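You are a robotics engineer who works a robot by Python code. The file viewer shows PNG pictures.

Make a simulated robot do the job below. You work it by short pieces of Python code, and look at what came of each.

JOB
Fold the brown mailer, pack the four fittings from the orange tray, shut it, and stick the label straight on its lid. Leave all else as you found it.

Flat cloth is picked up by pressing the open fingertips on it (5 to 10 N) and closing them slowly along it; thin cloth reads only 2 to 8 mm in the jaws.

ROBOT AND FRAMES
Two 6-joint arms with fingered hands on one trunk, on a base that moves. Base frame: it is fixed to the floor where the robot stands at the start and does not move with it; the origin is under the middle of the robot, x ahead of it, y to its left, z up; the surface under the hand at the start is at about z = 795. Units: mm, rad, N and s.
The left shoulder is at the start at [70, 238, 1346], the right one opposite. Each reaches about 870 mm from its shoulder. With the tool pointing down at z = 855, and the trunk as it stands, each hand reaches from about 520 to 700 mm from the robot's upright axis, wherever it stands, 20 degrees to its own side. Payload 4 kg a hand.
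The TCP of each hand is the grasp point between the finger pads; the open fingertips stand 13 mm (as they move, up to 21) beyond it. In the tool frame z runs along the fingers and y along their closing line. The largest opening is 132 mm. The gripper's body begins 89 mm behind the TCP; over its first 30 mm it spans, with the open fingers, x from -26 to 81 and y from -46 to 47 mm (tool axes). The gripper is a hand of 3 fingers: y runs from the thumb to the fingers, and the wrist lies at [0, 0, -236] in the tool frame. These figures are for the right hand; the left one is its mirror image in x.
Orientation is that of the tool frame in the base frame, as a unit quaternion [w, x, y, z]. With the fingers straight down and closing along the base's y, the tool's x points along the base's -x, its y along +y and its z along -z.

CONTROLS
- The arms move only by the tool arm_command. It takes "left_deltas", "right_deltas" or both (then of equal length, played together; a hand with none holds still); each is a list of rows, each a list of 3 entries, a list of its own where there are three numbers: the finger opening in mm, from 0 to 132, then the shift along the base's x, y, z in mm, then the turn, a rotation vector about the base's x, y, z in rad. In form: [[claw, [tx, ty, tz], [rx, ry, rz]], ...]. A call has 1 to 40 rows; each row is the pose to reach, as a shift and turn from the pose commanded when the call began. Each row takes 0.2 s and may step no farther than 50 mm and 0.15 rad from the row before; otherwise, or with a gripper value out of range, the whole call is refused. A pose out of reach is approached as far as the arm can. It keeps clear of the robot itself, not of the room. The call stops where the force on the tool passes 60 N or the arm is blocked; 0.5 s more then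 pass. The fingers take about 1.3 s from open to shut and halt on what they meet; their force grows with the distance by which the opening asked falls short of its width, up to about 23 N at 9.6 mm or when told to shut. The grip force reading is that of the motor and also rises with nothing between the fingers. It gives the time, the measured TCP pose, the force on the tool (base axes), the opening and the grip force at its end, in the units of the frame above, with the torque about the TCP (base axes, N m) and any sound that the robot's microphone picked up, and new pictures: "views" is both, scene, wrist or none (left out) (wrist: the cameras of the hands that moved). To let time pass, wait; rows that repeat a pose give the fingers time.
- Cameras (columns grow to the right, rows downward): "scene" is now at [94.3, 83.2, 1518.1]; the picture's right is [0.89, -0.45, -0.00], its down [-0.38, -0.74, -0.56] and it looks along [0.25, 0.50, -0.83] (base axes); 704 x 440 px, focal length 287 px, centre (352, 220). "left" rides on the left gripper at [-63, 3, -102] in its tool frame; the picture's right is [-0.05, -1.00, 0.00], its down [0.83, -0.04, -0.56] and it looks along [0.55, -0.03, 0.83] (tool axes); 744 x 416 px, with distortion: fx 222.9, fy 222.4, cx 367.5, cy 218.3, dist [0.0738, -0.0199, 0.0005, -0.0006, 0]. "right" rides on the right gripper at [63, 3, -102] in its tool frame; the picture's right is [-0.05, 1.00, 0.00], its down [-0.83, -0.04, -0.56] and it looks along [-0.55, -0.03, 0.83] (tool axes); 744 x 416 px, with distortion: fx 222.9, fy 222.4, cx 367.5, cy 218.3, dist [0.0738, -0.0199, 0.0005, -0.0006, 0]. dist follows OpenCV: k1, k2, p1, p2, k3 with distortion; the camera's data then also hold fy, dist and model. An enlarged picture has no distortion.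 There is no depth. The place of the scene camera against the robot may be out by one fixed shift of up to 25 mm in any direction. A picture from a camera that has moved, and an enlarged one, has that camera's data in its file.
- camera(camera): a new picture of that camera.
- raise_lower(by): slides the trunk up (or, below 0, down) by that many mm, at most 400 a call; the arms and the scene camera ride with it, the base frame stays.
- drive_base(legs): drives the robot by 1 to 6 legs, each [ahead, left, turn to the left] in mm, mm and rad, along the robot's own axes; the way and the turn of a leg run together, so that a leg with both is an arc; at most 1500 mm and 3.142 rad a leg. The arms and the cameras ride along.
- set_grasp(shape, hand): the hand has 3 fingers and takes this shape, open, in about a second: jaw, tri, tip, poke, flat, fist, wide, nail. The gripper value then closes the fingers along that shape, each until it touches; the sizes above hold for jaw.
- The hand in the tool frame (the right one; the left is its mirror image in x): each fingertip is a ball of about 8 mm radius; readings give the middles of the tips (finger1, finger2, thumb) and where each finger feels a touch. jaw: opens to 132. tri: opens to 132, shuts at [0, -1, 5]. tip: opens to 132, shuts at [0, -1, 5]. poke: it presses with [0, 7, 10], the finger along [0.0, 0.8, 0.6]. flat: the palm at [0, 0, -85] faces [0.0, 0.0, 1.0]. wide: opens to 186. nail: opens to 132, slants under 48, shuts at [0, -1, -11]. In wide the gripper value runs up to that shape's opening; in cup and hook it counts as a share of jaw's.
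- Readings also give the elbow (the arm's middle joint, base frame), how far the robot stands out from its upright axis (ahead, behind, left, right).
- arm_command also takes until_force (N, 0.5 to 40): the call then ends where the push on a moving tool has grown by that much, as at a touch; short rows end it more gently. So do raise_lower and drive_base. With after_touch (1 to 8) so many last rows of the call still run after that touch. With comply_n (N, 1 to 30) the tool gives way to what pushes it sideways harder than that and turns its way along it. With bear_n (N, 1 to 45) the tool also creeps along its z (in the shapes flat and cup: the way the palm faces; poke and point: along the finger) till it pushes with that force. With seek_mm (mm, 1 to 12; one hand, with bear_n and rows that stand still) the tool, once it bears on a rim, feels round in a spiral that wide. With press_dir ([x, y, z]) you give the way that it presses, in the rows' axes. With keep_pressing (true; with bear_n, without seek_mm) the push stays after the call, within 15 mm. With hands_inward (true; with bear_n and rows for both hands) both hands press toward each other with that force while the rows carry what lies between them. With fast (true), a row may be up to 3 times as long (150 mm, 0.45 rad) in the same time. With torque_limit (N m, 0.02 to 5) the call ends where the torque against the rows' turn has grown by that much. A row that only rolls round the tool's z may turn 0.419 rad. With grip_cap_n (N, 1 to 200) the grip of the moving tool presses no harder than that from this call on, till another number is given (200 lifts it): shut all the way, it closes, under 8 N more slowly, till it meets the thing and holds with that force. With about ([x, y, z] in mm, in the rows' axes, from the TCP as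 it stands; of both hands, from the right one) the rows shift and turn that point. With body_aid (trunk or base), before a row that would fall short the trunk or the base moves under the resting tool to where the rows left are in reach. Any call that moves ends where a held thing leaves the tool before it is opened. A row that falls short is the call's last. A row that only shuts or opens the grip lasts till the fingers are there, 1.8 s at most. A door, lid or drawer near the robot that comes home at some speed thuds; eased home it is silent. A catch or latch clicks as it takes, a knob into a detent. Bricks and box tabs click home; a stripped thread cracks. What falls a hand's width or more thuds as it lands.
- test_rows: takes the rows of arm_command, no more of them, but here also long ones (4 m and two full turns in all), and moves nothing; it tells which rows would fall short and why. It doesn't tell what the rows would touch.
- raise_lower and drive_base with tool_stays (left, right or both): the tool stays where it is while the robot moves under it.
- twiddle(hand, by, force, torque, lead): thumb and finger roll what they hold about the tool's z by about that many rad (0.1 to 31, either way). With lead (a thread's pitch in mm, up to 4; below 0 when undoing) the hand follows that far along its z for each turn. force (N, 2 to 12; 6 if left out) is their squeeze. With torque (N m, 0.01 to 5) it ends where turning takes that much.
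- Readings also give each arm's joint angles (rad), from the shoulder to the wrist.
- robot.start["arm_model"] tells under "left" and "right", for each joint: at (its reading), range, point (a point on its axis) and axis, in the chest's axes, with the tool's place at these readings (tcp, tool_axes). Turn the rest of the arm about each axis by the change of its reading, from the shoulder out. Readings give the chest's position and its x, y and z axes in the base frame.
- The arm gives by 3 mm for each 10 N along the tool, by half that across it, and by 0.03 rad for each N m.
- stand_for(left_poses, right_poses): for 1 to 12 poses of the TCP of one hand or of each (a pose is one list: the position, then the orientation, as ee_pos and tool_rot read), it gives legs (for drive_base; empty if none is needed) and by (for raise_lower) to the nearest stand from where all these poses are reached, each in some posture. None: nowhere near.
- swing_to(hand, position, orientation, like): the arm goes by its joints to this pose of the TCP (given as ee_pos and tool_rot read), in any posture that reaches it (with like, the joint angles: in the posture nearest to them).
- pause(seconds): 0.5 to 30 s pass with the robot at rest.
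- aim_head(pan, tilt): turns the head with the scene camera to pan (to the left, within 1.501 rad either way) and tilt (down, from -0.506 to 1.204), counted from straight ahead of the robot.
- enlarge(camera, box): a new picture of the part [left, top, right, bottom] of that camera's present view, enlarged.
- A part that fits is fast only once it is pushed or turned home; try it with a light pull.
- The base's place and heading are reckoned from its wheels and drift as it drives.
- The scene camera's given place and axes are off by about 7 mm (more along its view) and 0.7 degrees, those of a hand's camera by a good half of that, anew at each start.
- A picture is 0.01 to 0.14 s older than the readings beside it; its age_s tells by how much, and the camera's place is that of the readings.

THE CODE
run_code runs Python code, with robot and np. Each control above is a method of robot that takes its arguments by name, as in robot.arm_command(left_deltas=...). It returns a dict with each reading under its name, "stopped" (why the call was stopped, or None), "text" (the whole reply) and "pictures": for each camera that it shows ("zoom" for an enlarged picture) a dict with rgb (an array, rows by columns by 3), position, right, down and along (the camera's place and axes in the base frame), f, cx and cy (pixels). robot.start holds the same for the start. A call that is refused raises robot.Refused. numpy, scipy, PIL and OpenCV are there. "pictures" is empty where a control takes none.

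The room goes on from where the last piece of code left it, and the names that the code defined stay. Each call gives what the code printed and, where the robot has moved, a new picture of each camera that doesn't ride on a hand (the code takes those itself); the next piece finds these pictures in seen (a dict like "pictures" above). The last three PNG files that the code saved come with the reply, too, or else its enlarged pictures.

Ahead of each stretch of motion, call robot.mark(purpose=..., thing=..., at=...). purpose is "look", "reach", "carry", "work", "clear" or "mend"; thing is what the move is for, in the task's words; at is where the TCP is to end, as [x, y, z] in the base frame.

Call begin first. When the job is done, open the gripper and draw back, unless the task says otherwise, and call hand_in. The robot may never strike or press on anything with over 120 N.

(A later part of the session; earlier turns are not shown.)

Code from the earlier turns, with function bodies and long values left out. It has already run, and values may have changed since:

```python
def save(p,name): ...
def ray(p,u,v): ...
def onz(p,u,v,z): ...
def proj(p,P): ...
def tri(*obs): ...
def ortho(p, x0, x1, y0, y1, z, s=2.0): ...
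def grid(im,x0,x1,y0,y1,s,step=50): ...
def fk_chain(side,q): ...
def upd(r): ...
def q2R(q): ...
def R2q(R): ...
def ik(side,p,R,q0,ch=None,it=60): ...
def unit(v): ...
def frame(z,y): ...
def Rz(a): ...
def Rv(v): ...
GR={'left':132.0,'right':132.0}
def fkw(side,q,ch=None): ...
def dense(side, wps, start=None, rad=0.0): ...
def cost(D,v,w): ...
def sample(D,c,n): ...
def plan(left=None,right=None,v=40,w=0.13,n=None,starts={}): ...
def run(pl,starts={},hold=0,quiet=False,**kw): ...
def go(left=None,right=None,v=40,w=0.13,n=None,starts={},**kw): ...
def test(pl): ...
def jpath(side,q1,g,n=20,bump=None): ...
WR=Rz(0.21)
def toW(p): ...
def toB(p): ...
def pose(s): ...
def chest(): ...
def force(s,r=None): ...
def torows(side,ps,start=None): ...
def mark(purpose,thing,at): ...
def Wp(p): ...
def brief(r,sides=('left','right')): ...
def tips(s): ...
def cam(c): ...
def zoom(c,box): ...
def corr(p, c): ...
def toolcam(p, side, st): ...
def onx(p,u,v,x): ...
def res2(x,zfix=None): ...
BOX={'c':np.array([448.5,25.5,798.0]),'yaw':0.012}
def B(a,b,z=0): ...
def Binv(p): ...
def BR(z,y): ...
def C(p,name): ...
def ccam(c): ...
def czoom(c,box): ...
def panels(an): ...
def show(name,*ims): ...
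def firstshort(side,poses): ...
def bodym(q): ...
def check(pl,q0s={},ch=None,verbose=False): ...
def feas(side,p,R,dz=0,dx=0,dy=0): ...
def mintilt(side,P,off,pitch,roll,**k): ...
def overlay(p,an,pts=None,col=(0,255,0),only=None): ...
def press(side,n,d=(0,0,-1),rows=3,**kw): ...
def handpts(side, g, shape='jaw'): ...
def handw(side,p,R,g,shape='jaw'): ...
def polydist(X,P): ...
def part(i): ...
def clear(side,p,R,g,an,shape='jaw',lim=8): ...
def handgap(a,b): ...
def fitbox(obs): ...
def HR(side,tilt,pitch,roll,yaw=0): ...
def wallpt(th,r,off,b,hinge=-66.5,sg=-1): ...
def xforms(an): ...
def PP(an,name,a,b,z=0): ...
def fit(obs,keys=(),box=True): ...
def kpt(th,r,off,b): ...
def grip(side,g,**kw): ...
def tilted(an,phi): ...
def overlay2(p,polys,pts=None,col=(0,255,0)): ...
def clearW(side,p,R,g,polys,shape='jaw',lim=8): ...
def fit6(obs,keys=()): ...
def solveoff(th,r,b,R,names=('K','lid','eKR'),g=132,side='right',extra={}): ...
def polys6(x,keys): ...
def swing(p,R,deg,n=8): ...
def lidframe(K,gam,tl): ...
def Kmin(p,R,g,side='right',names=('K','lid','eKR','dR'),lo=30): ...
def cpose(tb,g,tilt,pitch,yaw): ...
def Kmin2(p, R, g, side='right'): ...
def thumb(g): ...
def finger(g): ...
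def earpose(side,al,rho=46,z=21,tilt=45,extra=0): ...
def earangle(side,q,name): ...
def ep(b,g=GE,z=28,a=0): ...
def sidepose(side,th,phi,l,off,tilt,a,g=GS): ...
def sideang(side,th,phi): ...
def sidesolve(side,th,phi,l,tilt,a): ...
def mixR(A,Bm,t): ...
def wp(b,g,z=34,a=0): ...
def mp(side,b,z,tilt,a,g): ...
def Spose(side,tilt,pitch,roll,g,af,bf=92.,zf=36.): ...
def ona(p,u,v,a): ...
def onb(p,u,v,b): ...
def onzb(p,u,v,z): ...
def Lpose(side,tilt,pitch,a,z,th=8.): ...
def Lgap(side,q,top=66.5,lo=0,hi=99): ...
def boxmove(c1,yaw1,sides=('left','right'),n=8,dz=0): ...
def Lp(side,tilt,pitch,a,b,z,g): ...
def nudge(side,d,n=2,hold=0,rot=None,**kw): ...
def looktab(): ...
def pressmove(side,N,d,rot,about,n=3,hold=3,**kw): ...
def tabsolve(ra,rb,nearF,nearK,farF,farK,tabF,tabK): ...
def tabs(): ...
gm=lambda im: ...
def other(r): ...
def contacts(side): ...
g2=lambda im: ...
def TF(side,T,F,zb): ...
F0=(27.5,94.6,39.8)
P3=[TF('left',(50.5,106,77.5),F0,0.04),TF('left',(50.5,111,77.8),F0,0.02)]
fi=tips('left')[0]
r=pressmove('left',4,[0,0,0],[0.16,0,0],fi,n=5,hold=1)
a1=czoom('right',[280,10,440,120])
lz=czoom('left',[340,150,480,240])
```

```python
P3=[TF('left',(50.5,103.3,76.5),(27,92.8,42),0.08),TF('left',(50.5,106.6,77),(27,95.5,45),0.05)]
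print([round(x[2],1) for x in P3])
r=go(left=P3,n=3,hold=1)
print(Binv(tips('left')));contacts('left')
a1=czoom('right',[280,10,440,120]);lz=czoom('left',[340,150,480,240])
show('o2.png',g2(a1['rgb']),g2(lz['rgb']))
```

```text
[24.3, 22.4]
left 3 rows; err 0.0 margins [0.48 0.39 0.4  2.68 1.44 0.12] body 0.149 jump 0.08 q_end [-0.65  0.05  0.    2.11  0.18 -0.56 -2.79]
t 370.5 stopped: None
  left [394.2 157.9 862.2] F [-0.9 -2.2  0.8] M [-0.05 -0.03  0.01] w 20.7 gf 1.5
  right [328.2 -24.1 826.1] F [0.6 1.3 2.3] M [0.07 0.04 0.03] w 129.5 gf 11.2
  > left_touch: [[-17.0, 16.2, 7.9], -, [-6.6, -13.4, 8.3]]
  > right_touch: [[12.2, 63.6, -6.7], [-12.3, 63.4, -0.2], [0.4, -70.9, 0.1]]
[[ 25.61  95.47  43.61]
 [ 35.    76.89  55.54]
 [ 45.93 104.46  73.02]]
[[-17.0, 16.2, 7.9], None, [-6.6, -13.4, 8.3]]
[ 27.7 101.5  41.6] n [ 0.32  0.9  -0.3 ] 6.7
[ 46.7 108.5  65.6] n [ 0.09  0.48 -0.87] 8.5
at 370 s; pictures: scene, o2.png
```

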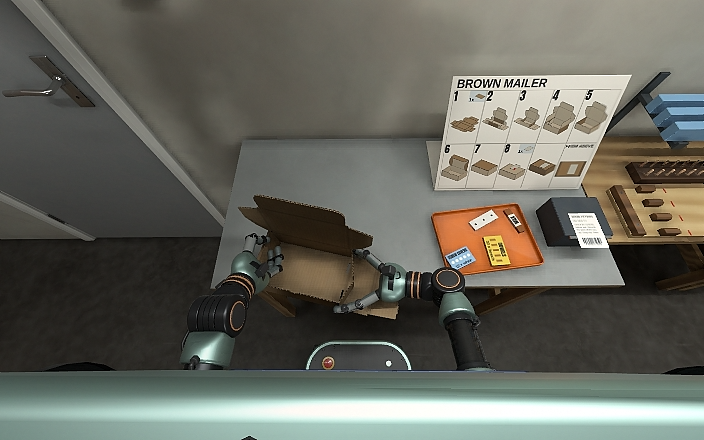

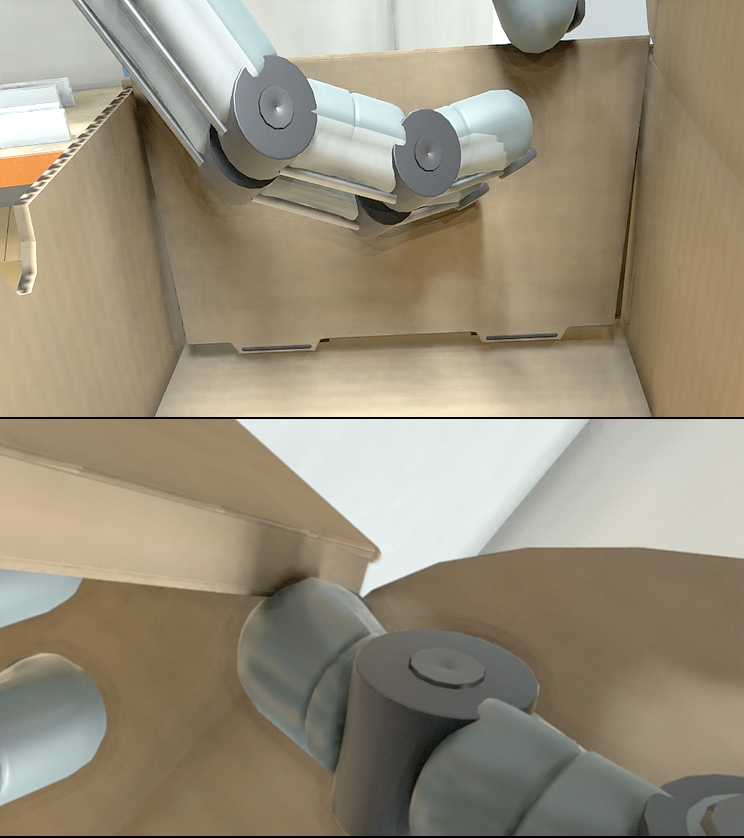

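```python
P3=[TF('left',(47,104,78.5),(25.6,93.5,48.5),0.06),TF('left',(47.5,111.5,78.5),(25.6,94.8,48.5),0.0)]
print([round(x[2],1) for x in P3])
P3=[(p_,R_,GR['left']) for p_,R_,g_ in P3]
r=go(left=P3,n=3,hold=1)
print(Binv(tips('left')));contacts('left')
lz0=czoom('left',[340,150,480,240])
show('o2.png',g2(lz0['rgb']))
```

```text
[19.4, 21.9]
left 3 rows; err 0.0 margins [0.49 0.44 0.39 2.58 1.46 0.25] body 0.203 jump 0.06 q_end [-0.66  0.13  0.    2.11  0.29 -0.54 -2.64]
t 371.4 stopped: stopped in row 3 (left hand): the held thing left the tool; the commanded pose is now the measured one
  left [391.5 157.3 866.1] F [-0.3 -0.3 -0.1] M [-0.02 -0.02  0.06] w 23.4 gf 0.0
  right [328.1 -24.5 826.1] F [0.7 1.2 2.9] M [0.01 0.03 0.05] w 129.4 gf 11.0
  > left_touch: [[-17.7, 17.9, 8.6], -, -]
  > right_touch: [[11.8, 64.2, -5.2], [-12.1, 64.0, 0.4], [0.0, -70.7, 0.4]]
[[ 23.16  93.08  46.76]
 [ 32.71  73.87  58.46]
 [ 44.92 106.08  78.7 ]]
[[-17.7, 17.9, 8.6], None, None]
[24.9 98.8 43.3] n [ 0.25  0.82 -0.51] 6.9
at 371 s; pictures: scene, o2.png
```

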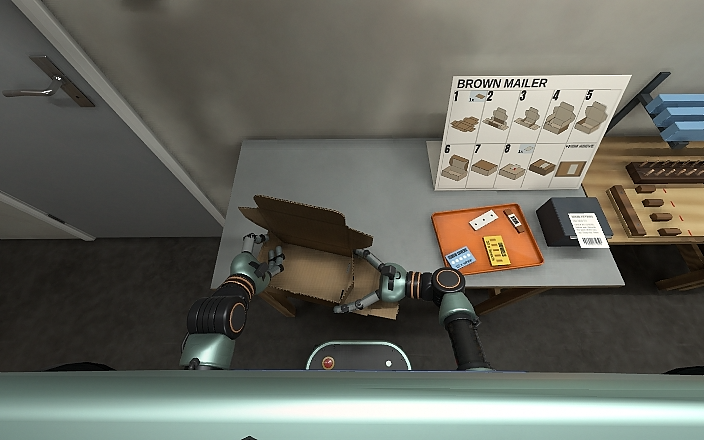

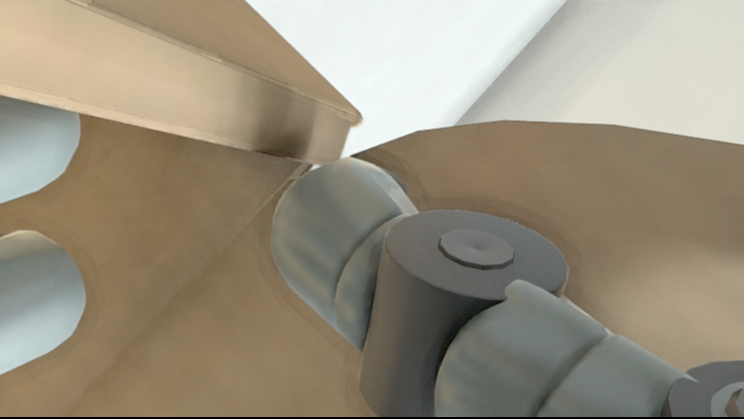

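```python
p_,R_,g_=TF('left',(46,112,77),(24,95,47),0.0)
r=go(left=[(p_,R_,GR['left'])],n=2,hold=1)
print(Binv(tips('left')));contacts('left')
dW=Rz(BOX['yaw'])@np.array([0,-0.25,-0.97])
r=press('left',8,d=dW,rows=4)
contacts('left')
ra,rb=tabs();a1=czoom('right',[280,10,440,120]);lz=czoom('left',[340,150,480,240])
show('o2.png',g2(a1['rgb']),g2(lz['rgb']))
```

```text
left 2 rows; err 0.0 margins [0.49 0.49 0.4  2.57 1.47 0.31] body 0.253 jump 0.07 q_end [-0.66  0.14  0.    2.11  0.29 -0.54 -2.64]
t 372.4 stopped: None
  left [393.2 161.9 865. ] F [-0.4 -0.9  0.8] M [-0.06  0.02  0.04] w 23.3 gf 0.0
  right [328.2 -24.5 826.2] F [0.4 1.  2.1] M [0.04 0.05 0.15] w 130.7 gf 11.1
  > left_touch: [[-17.4, 16.0, 7.6], -, -]
  > right_touch: [[11.5, 62.7, -8.9], [-11.9, 63.9, 0.7], [0.0, -71.3, 2.0]]
[[ 24.51  95.31  46.34]
 [ 33.93  77.66  59.81]
 [ 45.48 112.22  76.18]]
[[-17.4, 16.0, 7.6], None, None]
[ 25.9 101.5  43.7] n [ 0.2   0.9  -0.38] 6.9
t 373.7 stopped: None
  left [393.7 159.7 859.9] F [-0.9 -0.4  4.5] M [ 0.06 -0.07  0.01] w 24.4 gf 0.0
  right [328.  -24.4 826.2] F [2.  1.  1.5] M [0.01 0.07 0.06] w 130.7 gf 11.0
  > left_mean force: [-0.59, -1.27, 3.24]
  > left_touch: [[-17.0, 15.9, 5.5], -, [-0.9, -14.7, 7.5]]
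  > right_mean force: [0.59, 0.9, 2.22]
  > right_touch: [[11.5, 62.5, -9.4], [-11.8, 63.3, -0.1], [0.8, -71.6, 0.3]]
[[-17.0, 15.9, 5.5], None, [-0.9, -14.7, 7.5]]
[25.5 99.4 40.1] n [-0.01  0.98 -0.18] 6.1
[ 47.4 107.5  65.7] n [-0.07 -0.42 -0.9 ] 9.2
[[ 25.59  93.35  41.16]
 [ 34.94  75.67  54.63]
 [ 47.97 111.39  73.99]] [[-11.9, 19.2, 4.9], [12.2, 18.6, 4.3], [0.8, -22.5, 3.0]] [-0.66, 0.117, 0.0, 2.091, 0.302, -0.517, -2.677]
at 374 s; pictures: scene, o1.png, o2.png
```

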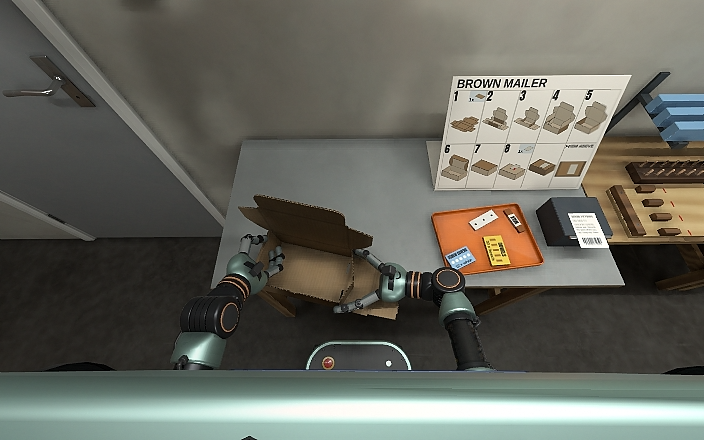

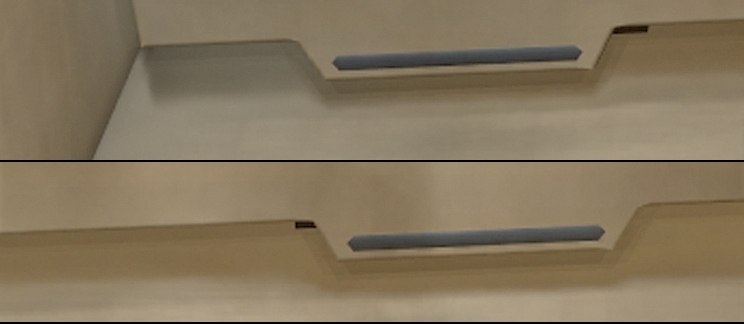

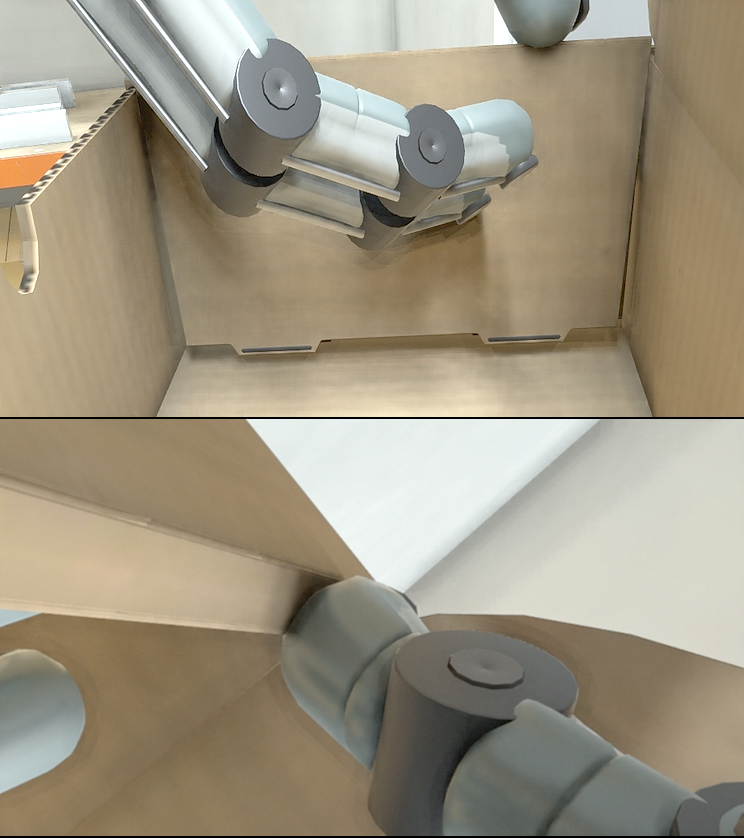

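```python
def pressmove(side,N,d,rot,about,n=3,hold=3,pd=(0,0,-1),**kw):
    p,R=pose(side);Q=Rz(BOX['yaw']);rows=[]
    for f in list(np.linspace(0,1,n+1)[1:])+[1]*hold:
        rv=Q@np.array(rot,float)*f;t=about+Rv(rv)@(p-about)-p+Q@np.array(d,float)*f
        rows.append([GR[side],[float(x) for x in WR@t],[float(x) for x in WR@rv]])
    pd=np.array(pd,float);pd/=np.linalg.norm(pd)
    r=upd(robot.arm_command(**{side+'_deltas':rows},bear_n=N,press_dir=[float(x) for x in WR@Q@pd],**kw));brief(r);other(r);return r
r=pressmove('left',6,[0,-0.5,0],[0.15,0,0],B(47.4,107.5,65.7),n=4,hold=2,pd=(0,-0.25,-1))
contacts('left')
ra,rb=tabs();a1=czoom('right',[280,10,440,120]);lz=czoom('left',[340,150,480,240])
show('o2.png',g2(a1['rgb']),g2(lz['rgb']))
```

```text
t 375.1 stopped: None
  left [393.3 160.7 859.1] F [-1.1 -0.9  6.1] M [-0.03 -0.09  0.04] w 22.7 gf 0.2
  right [327.8 -24.4 826.3] F [0.5 1.4 2.7] M [0.02 0.05 0.1 ] w 130.8 gf 11.1
  > left_mean force: [-1.13, -0.97, 5.34]
  > left_touch: [[-16.9, 17.4, 7.2], -, [-1.4, -15.1, 8.5]]
  > right_mean force: [0.79, 1.47, 2.06]
  > right_touch: [[11.7, 63.3, -9.4], [-12.7, 64.3, 0.7], [0.8, -71.3, 1.0]]
[]
[[-16.9, 17.4, 7.2], None, [-1.4, -15.1, 8.5]]
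[ 25.6 102.6  37.8] n [ 0.14  0.94 -0.31] 5.5
[ 47.5 108.5  65.8] n [-0.03 -0.27 -0.96] 7.7
[[ 24.83  97.41  39.57]
 [ 34.42  77.84  50.83]
 [ 47.76 110.6   73.27]] [[-12.3, 19.5, 5.1], [12.2, 18.6, 4.3], [0.1, -21.5, 4.4]] [-0.667, 0.007, 0.0, 2.087, 0.124, -0.496, -2.745]
at 375 s; pictures: scene, o1.png, o2.png
```

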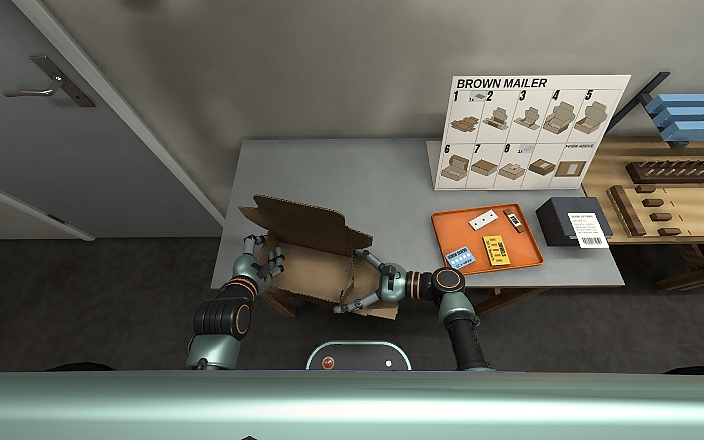

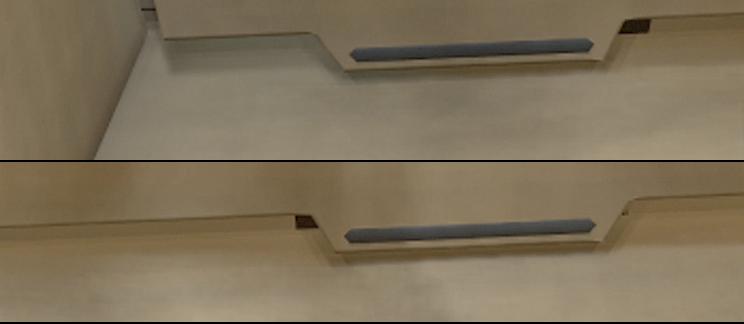

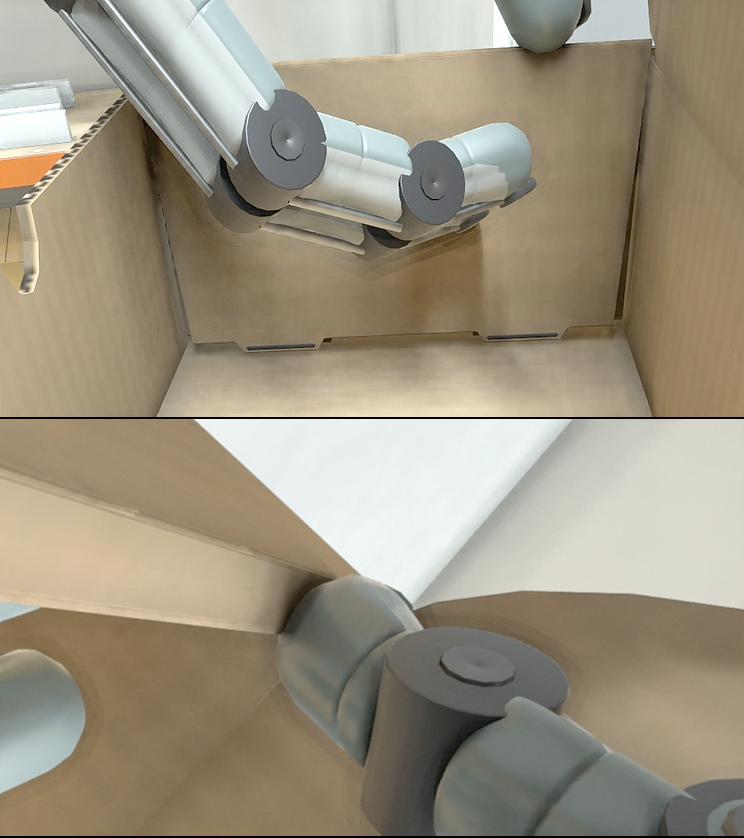

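```python
r=pressmove('left',6,[0,-3,0],[0.144,0,-0.048],B(47.5,108.5,65.8),n=4,hold=2,pd=(0,-0.25,-1))
contacts('left')
ra,rb=tabs();a1=czoom('right',[280,10,440,120]);lz=czoom('left',[340,150,480,240])
show('o2.png',g2(a1['rgb']),g2(lz['rgb']))
```

```text
t 376.7 stopped: None
  left [391.6 157.8 856.3] F [ 0.4 -2.5  6.2] M [-0.05 -0.08  0.04] w 23.2 gf 0.0
  right [327.8 -24.5 826.2] F [-0.3  0.1  1.4] M [0.02 0.08 0.08] w 130.8 gf 11.1
  > left_mean force: [0.27, -1.36, 5.23]
  > left_touch: [[-17.9, 17.4, 9.1], -, [-4.3, -17.3, 8.2]]
  > right_mean force: [0.05, 1.13, 1.94]
  > right_touch: [[11.5, 63.2, -7.9], [-11.8, 64.3, 0.9], [0.6, -70.6, 0.4]]
[]
[[-17.9, 17.4, 9.1], None, [-4.3, -17.3, 8.2]]
[ 25.9 104.3  34.6] n [ 0.3   0.9  -0.33] 7.2
[ 46.6 107.5  65.4] n [-0.08  0.36 -0.93] 7.2
[[ 23.7   97.81  36.94]
 [ 32.37  76.4   45.2 ]
 [ 47.1  104.92  72.12]] [[-12.3, 19.5, 5.1], [12.2, 18.6, 4.3], [0.1, -21.5, 4.4]] [-0.675, -0.058, 0.0, 2.072, 0.038, -0.445, -2.876]
at 377 s; pictures: scene, o1.png, o2.png
```

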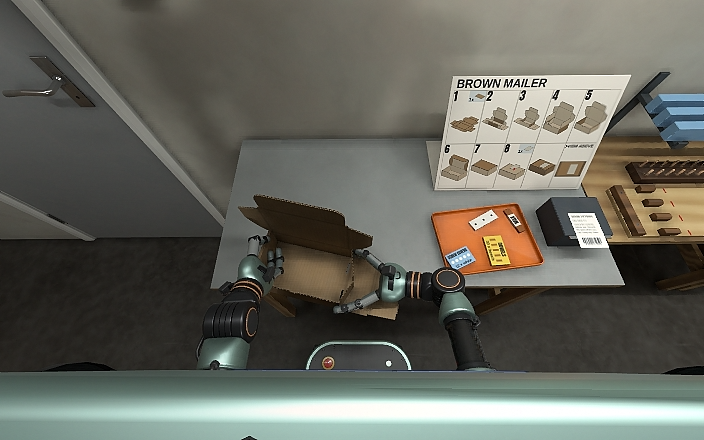

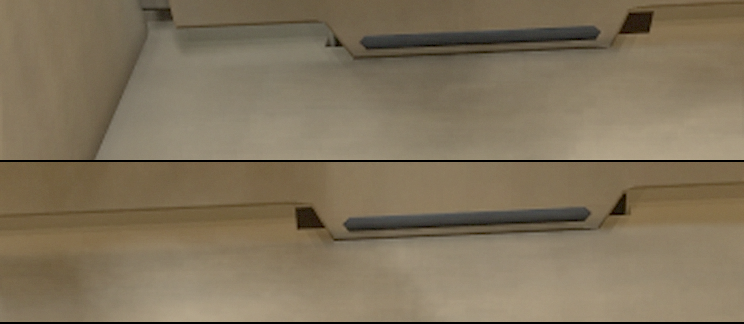

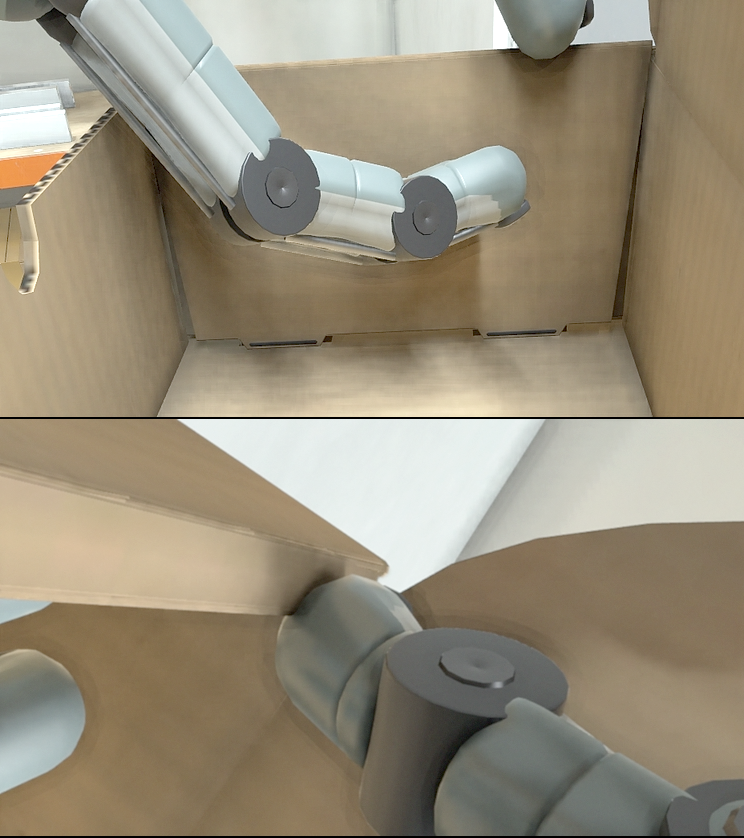

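```python
p,R=pose('left');Q=Rz(BOX['yaw'])
fi=tips('left')[0]
R2=Rv(Q@np.array([-0.10,0,0.05]))@R
p2=fi+Rv(Q@np.array([-0.10,0,0.05]))@(p-fi)
P3=[(p+Q@np.array([0,-0.3,5.]),R,GR['left']),(p2+Q@np.array([0,0,6.]),R2,GR['left'])]
print(Binv(P3[1][0]+R2@thumb(22.4)))
r=go(left=P3,n=3,hold=1)
print(Binv(tips('left')));contacts('left')
lz0=czoom('left',[340,150,480,240]);ra,rb=tabs()
show('o2.png',g2(lz0['rgb']))
```

```text
[ 45.92 108.92  76.27]
left 3 rows; err 0.0 margins [0.48 0.35 0.42 2.8  1.51 0.16] body 0.111 jump 0.05 q_end [-0.67 -0.02  0.    2.1   0.06 -0.5  -2.75]
t 378.0 stopped: None
  left [393.3 161.  860. ] F [ 0.1 -3.2  1.2] M [-0.01 -0.03 -0.01] w 22.4 gf 0.1
  right [328.  -24.1 826.2] F [-0.2  3.5  1.8] M [0.03 0.03 0.11] w 130.8 gf 10.8
  > left_touch: [[-17.2, 17.7, 9.5], -, [-3.9, -13.1, 8.3]]
  > right_touch: [[11.6, 62.7, -9.3], [-12.3, 64.6, 1.5], [-0.5, -71.5, 1.3]]
[[ 24.57  98.53  40.6 ]
 [ 34.35  78.69  50.73]
 [ 44.49 108.19  73.45]]
[[-17.2, 17.7, 9.5], None, [-3.9, -13.1, 8.3]]
[ 27.  104.4  37.3] n [ 0.35  0.82 -0.46] 7.1
[ 45.4 109.6  65. ] n [ 0.1   0.16 -0.98] 8.6
[[ 24.57  98.53  40.6 ]
 [ 34.35  78.69  50.73]
 [ 44.49 108.19  73.45]] [[-12.1, 19.6, 4.9], [12.2, 18.6, 4.3], [0.1, -18.0, 2.4]] [-0.672, -0.031, 0.0, 2.094, 0.065, -0.49, -2.77]
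at 378 s; pictures: scene, o1.png, o2.png
```

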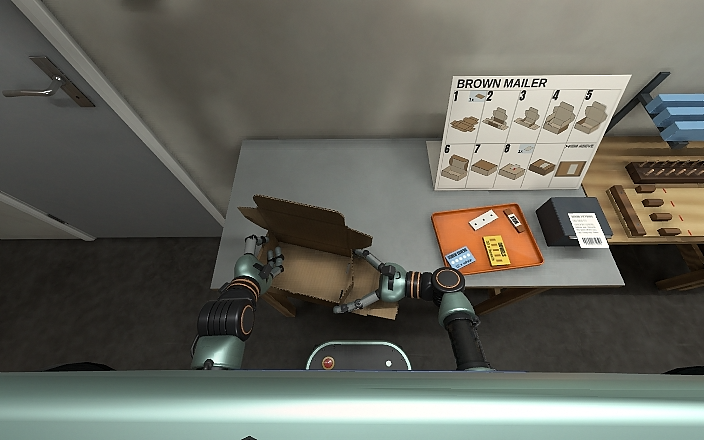

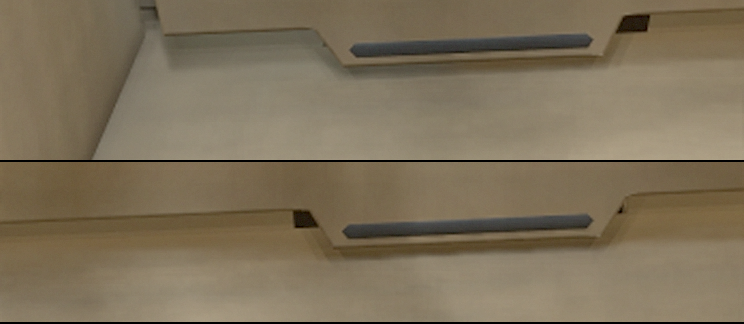

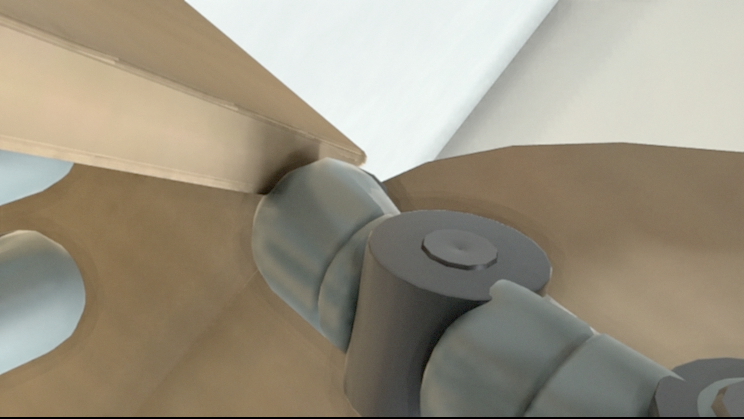

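```python
p,R=pose('left');fi=tips('left')[0]
rv=Q@np.array([-0.13,0,0.04])
P3=[(p+Q@np.array([0,-0.8,5.]),R,GR['left']),(fi+Rv(rv)@(p-fi)+Q@np.array([0,-1.0,6.]),Rv(rv)@R,GR['left'])]
print(Binv(P3[1][0]+P3[1][1]@thumb(22.4)))
r=go(left=P3,n=3,hold=0)
print(Binv(tips('left')));contacts('left')
T_=Binv(tips('left'))[2]
if T_[1]>110.5 and r['stopped'] is None:
    r=press('left',7,d=Q@np.array([0,-0.1,-0.99]),rows=4);contacts('left')
lz0=czoom('left',[340,150,480,240]);ra,rb=tabs()
show('o2.png',g2(lz0['rgb']))
```

```text
[ 46.41 113.78  78.07]
left 3 rows; err 0.0 margins [0.49 0.4  0.4  2.72 1.47 0.28] body 0.156 jump 0.05 q_end [-0.66  0.05  0.    2.11  0.15 -0.54 -2.63]
t 379.1 stopped: None
  left [393.6 162.5 865.5] F [-1.7 -2.8  0.4] M [-0.03  0.02  0.  ] w 22.2 gf 0.1
  right [328.2 -24.  826.2] F [-0.4  2.4  2.2] M [0.01 0.06 0.05] w 130.8 gf 11.2
  > left_touch: [[-16.8, 16.3, 8.6], -, -]
  > right_touch: [[12.0, 63.3, -8.3], [-12.3, 64.1, 0.8], [0.6, -71.4, 1.0]]
[[ 25.97  97.23  46.12]
 [ 35.15  78.84  59.03]
 [ 46.19 112.55  77.53]]
[[-16.8, 16.3, 8.6], None, None]
[ 26.8 102.7  43.9] n [ 0.15  0.92 -0.37] 5.9
t 380.2 stopped: None
  left [392.3 162.3 859.4] F [-1.1 -1.1  3.1] M [-0.01  0.    0.01] w 22.2 gf 0.0
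  right [328.1 -24.  826.2] F [0.6 2.4 1.6] M [0.03 0.04 0.08] w 130.8 gf 10.8
  > left_mean force: [-0.26, -2.42, 1.99]
  > left_touch: [[-17.6, 14.0, 5.7], -, [-1.2, -13.9, 8.1]]
  > right_mean force: [0.41, 2.23, 2.11]
  > right_touch: [[12.2, 63.2, -8.8], [-11.6, 63.8, 0.4], [0.0, -71.3, 0.3]]
[[-17.6, 14.0, 5.7], None, [-1.2, -13.9, 8.1]]
[ 24.  104.2  40.7] n [-0.11  0.99 -0.1 ] 6.9
[ 45.1 109.8  64.7] n [-0.04 -0.4  -0.91] 8.3
[[ 24.83  97.37  41.37]
 [ 33.96  78.42  52.8 ]
 [ 45.42 113.15  72.29]] [[-11.7, 17.6, 5.4], [12.2, 18.6, 4.3], [0.0, -21.0, 4.0]] [-0.661, 0.038, 0.0, 2.098, 0.152, -0.525, -2.646]
at 380 s; pictures: scene, o1.png, o2.png
```

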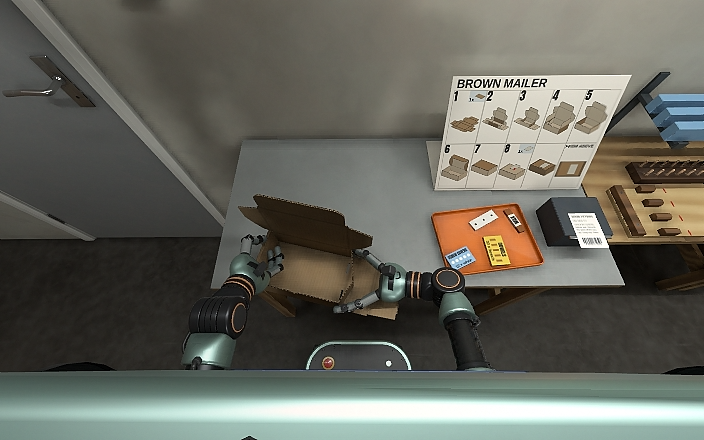

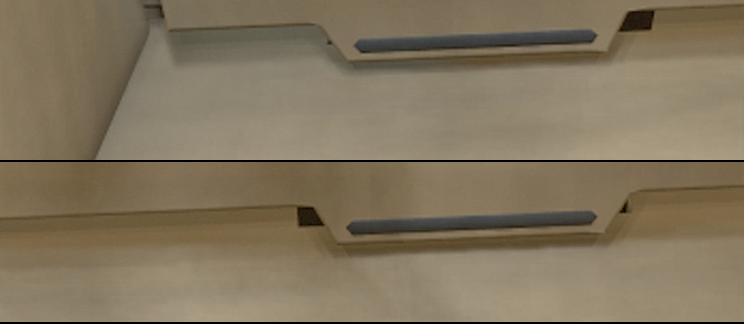

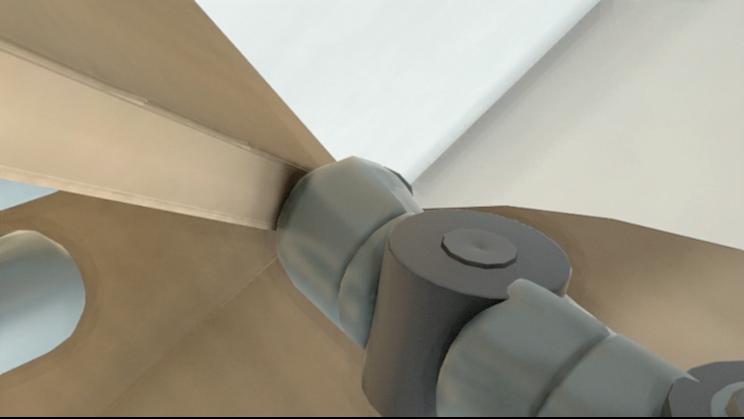

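```python
r=pressmove('left',6,[0,-0.5,0],[0.12,0,-0.04],B(45.1,109.8,64.7),n=4,hold=2,pd=(0,-0.1,-1))
contacts('left')
ra,rb=tabs();a1=czoom('right',[280,10,440,120]);lz=czoom('left',[340,150,480,240])
show('o2.png',g2(a1['rgb']),g2(lz['rgb']))
```

```text
t 381.8 stopped: None
  left [393.6 163.7 856.8] F [-1.5 -1.8  6.2] M [ 0.03 -0.06  0.04] w 22.5 gf 0.1
  right [328.  -24.1 826.2] F [1.8 2.  1.4] M [0.04 0.02 0.11] w 130.8 gf 10.5
  > left_mean force: [-0.43, -1.78, 5.15]
  > left_touch: [[-17.3, 17.5, 6.6], -, [0.5, -15.0, 8.4]]
  > right_mean force: [0.36, 2.96, 1.99]
  > right_touch: [[12.0, 63.4, -8.0], [-12.3, 64.3, 0.2], [0.1, -70.7, 0.7]]
[]
[[-17.3, 17.5, 6.6], None, [0.5, -15.0, 8.4]]
[ 24.5 106.4  35.9] n [-0.09  0.99 -0.08] 6.5
[ 47.8 109.7  64.5] n [ 0.13 -0.43 -0.89] 7.5
[[ 25.05  99.97  36.44]
 [ 34.21  81.14  47.81]
 [ 46.8  112.94  71.21]] [[-11.5, 20.4, 6.0], [12.2, 18.6, 4.3], [0.0, -21.0, 4.0]] [-0.667, -0.012, 0.0, 2.082, 0.073, -0.485, -2.744]
at 382 s; pictures: scene, o1.png, o2.png
```

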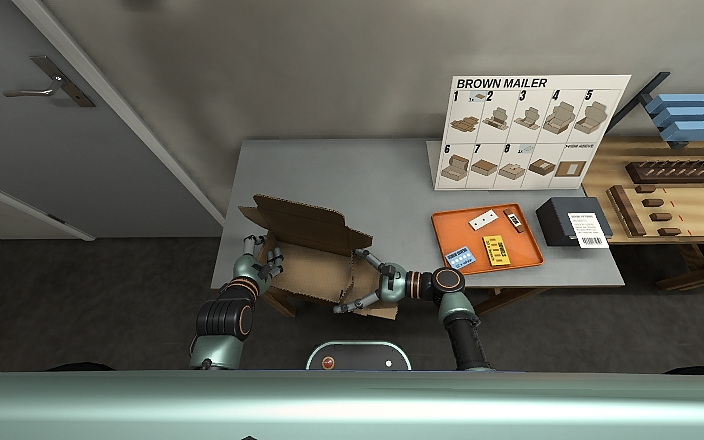

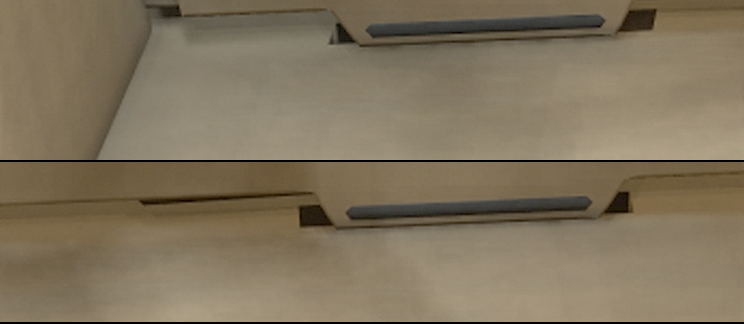

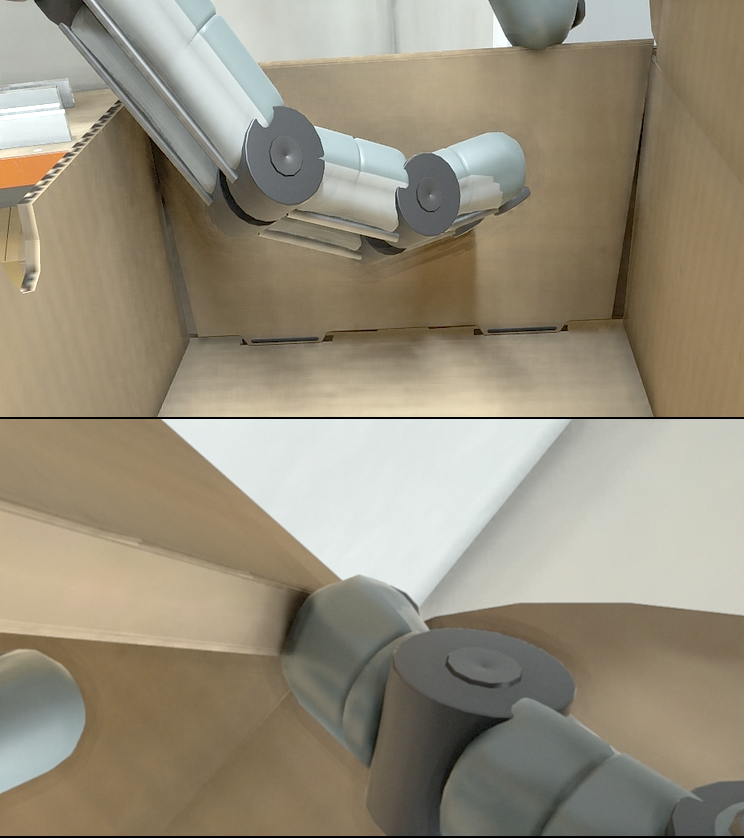

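```python
r=pressmove('left',7,[0,-1.2,0],[0.055,0,-0.02],B(47.8,109.7,64.5),n=2,hold=2,pd=(0,-0.15,-1))
contacts('left')
ra,rb=tabs();lz=czoom('left',[340,150,480,240])
show('o2.png',g2(lz['rgb']))
```

```text
t 383.1 stopped: None
  left [393.1 162.6 854.9] F [-0.4  1.3  5.9] M [-0.04 -0.06  0.06] w 23.9 gf 0.1
  right [327.9 -24.1 826.2] F [1.6 1.2 1.5] M [ 0.05 -0.    0.09] w 130.8 gf 10.9
  > left_mean force: [-0.43, 0.84, 6.02]
  > left_touch: [[-16.8, 17.7, 5.8], -, [0.4, -15.8, 7.8]]
  > right_mean force: [0.82, 1.75, 2.21]
  > right_touch: [[11.7, 62.0, -10.0], [-11.5, 64.2, 0.7], [0.2, -71.2, 1.4]]
[]
[[-16.8, 17.7, 5.8], None, [0.4, -15.8, 7.8]]
[ 24.1 106.2  34.7] n [-0.07  1.   -0.06] 4.8
[ 47.6 108.3  64.1] n [ 0.13 -0.38 -0.92] 6.5
[[ 24.4  101.47  35.02]
 [ 33.57  80.68  44.83]
 [ 46.76 110.79  70.06]] [[-12.5, 19.7, 5.3], [12.2, 18.6, 4.3], [0.0, -21.0, 4.0]] [-0.674, -0.031, 0.0, 2.073, 0.052, -0.454, -2.803]
at 383 s; pictures: scene, o1.png, o2.png
```

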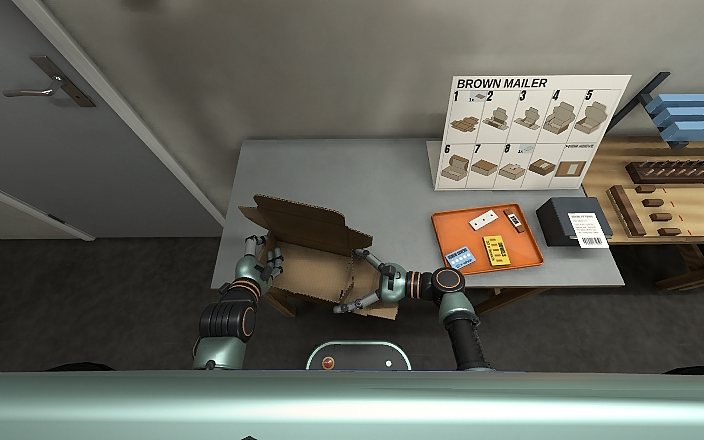

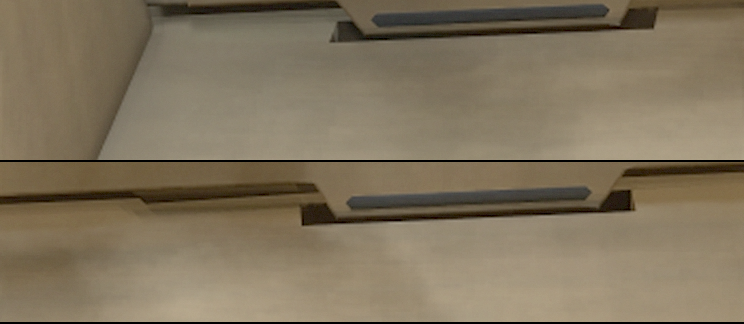

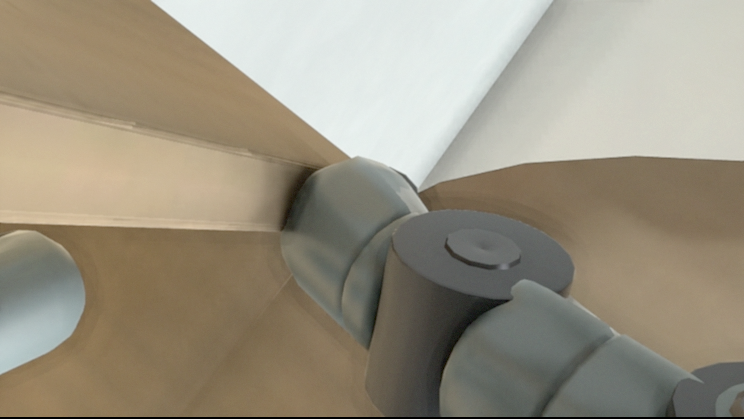

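```python
r=press('left',12,d=Q@np.array([0,-0.15,-0.99]),rows=2)
r=grip('right',134);other(r)
r=press('left',22,d=Q@np.array([0,-0.15,-0.99]),rows=4);other(r)
contacts('left')
ra,rb=tabs();a1=czoom('right',[280,10,440,120]);lz=czoom('left',[340,150,480,240])
show('o2.png',g2(a1['rgb']),g2(lz['rgb']))
```

```text
t 383.7 stopped: None
  left [391.8 161.7 854.7] F [-1.9  1.7  8.8] M [-0.03 -0.11  0.07] w 24.2 gf 0.1
  right [327.6 -23.4 827.4] F [0.5 1.2 1.3] M [0.01 0.01 0.03] w 130.8 gf 10.8
  > left_mean force: [-1.21, 0.26, 8.44]
  > left_touch: [[-16.9, 16.5, 7.2], -, [0.0, -15.9, 6.9]]
  > right_mean force: [0.61, 2.08, 1.2]
  > right_touch: [[12.4, 63.4, -8.5], [-11.9, 64.3, 0.5], [0.4, -71.2, 0.9]]
t 385.1 stopped: None
  right [325.7 -24.4 828.5] F [ 0.8  0.9 -2.1] M [ 0.05  0.07 -0.03] w 132.2 gf 0.1
  > left_mean force: [-1.42, 1.1, 10.3]
  > left_touch: [[-17.3, 15.3, 7.9], -, [0.0, -16.0, 8.2]]
  > right_mean force: [0.72, 1.19, 0.05]
  > right_touch: [[12.1, 65.6, -10.3], [-10.6, 64.4, -3.2], [0.0, -73.0, 3.8]]
[]
t 386.4 stopped: None
  left [393.  161.8 854. ] F [-2.   3.3 19.3] M [-0.01 -0.26  0.14] w 24.2 gf 0.0
  right [325.1 -25.1 827. ] F [-0.2  0.2 -1.3] M [0.07 0.08 0.01] w 131.3 gf 0.0
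  > left_mean force: [-3.09, 2.54, 17.99]
  > left_touch: [[-16.3, 15.1, 7.3], -, [-0.1, -17.5, 7.2]]
  > right_mean force: [0.51, 0.19, -1.91]
  > right_touch: [[11.8, 64.5, -9.0], [-11.6, 63.1, -1.2], [-0.2, -72.4, 4.3]]
[]
[[-16.3, 15.1, 7.3], None, [-0.1, -17.5, 7.2]]
[ 27.  106.6  35. ] n [ 0.31  0.92 -0.25] 5.8
[ 47.5 108.7  65. ] n [ 0.01 -0.3  -0.96] 6.1
[[ 25.17 101.31  36.48]
 [ 33.8   79.98  43.76]
 [ 47.44 110.5   70.77]] [[-11.9, 17.4, 4.3], [12.2, 18.6, 4.3], [0.3, -22.7, 4.1]] [-0.67, -0.037, 0.0, 2.051, 0.051, -0.415, -2.808]
at 386 s; pictures: scene, o1.png, o2.png
```

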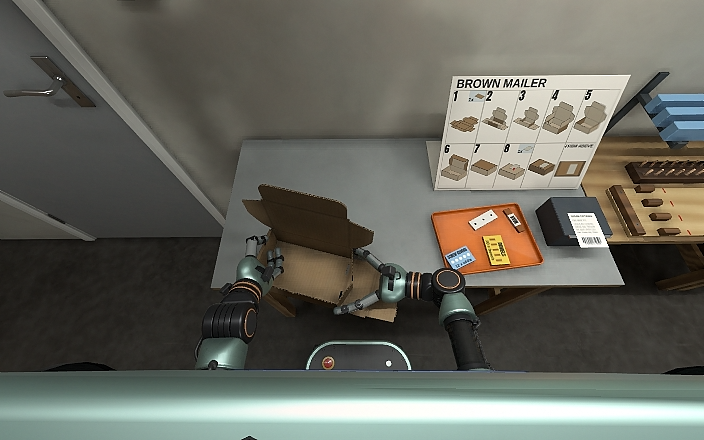

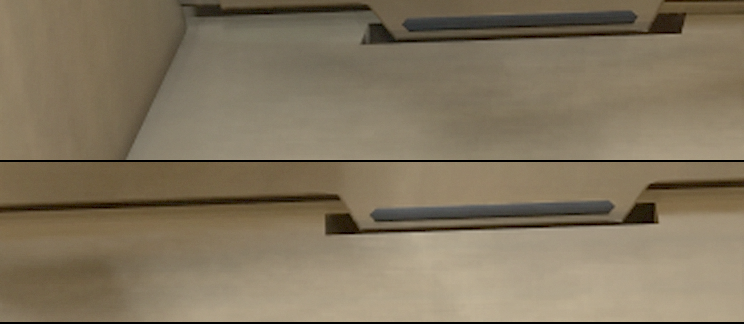

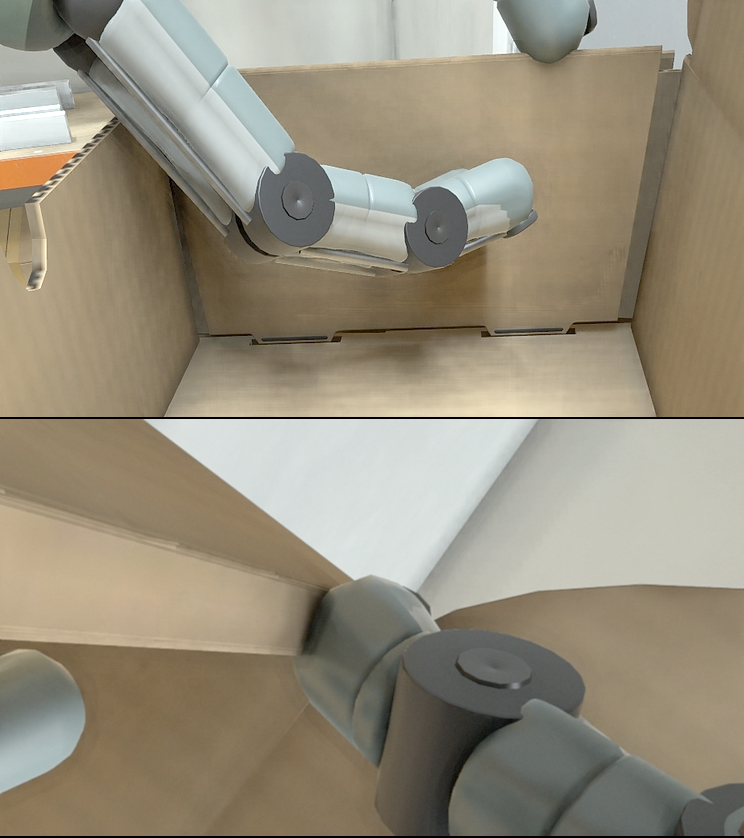

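```python
c1=czoom('right',[404,10,440,32]);c2=czoom('right',[392,100,428,120]);s1=czoom('scene',[250,222,290,247])
show('o1.png',g2(c1['rgb']),g2(c2['rgb']));show('o2.png',g2(s1['rgb']))
l1=czoom('left',[0,60,200,260]);l0=ccam('left');show('o3.png',g2(l0['rgb']),g2(l1['rgb']))
print(c1['f'],c2['f'],Binv(c1['position']))
```

```text
3160.9 3160.9 [   6.52 -177.97  114.19]
at 386 s; pictures: o1.png, o2.png, o3.png
```

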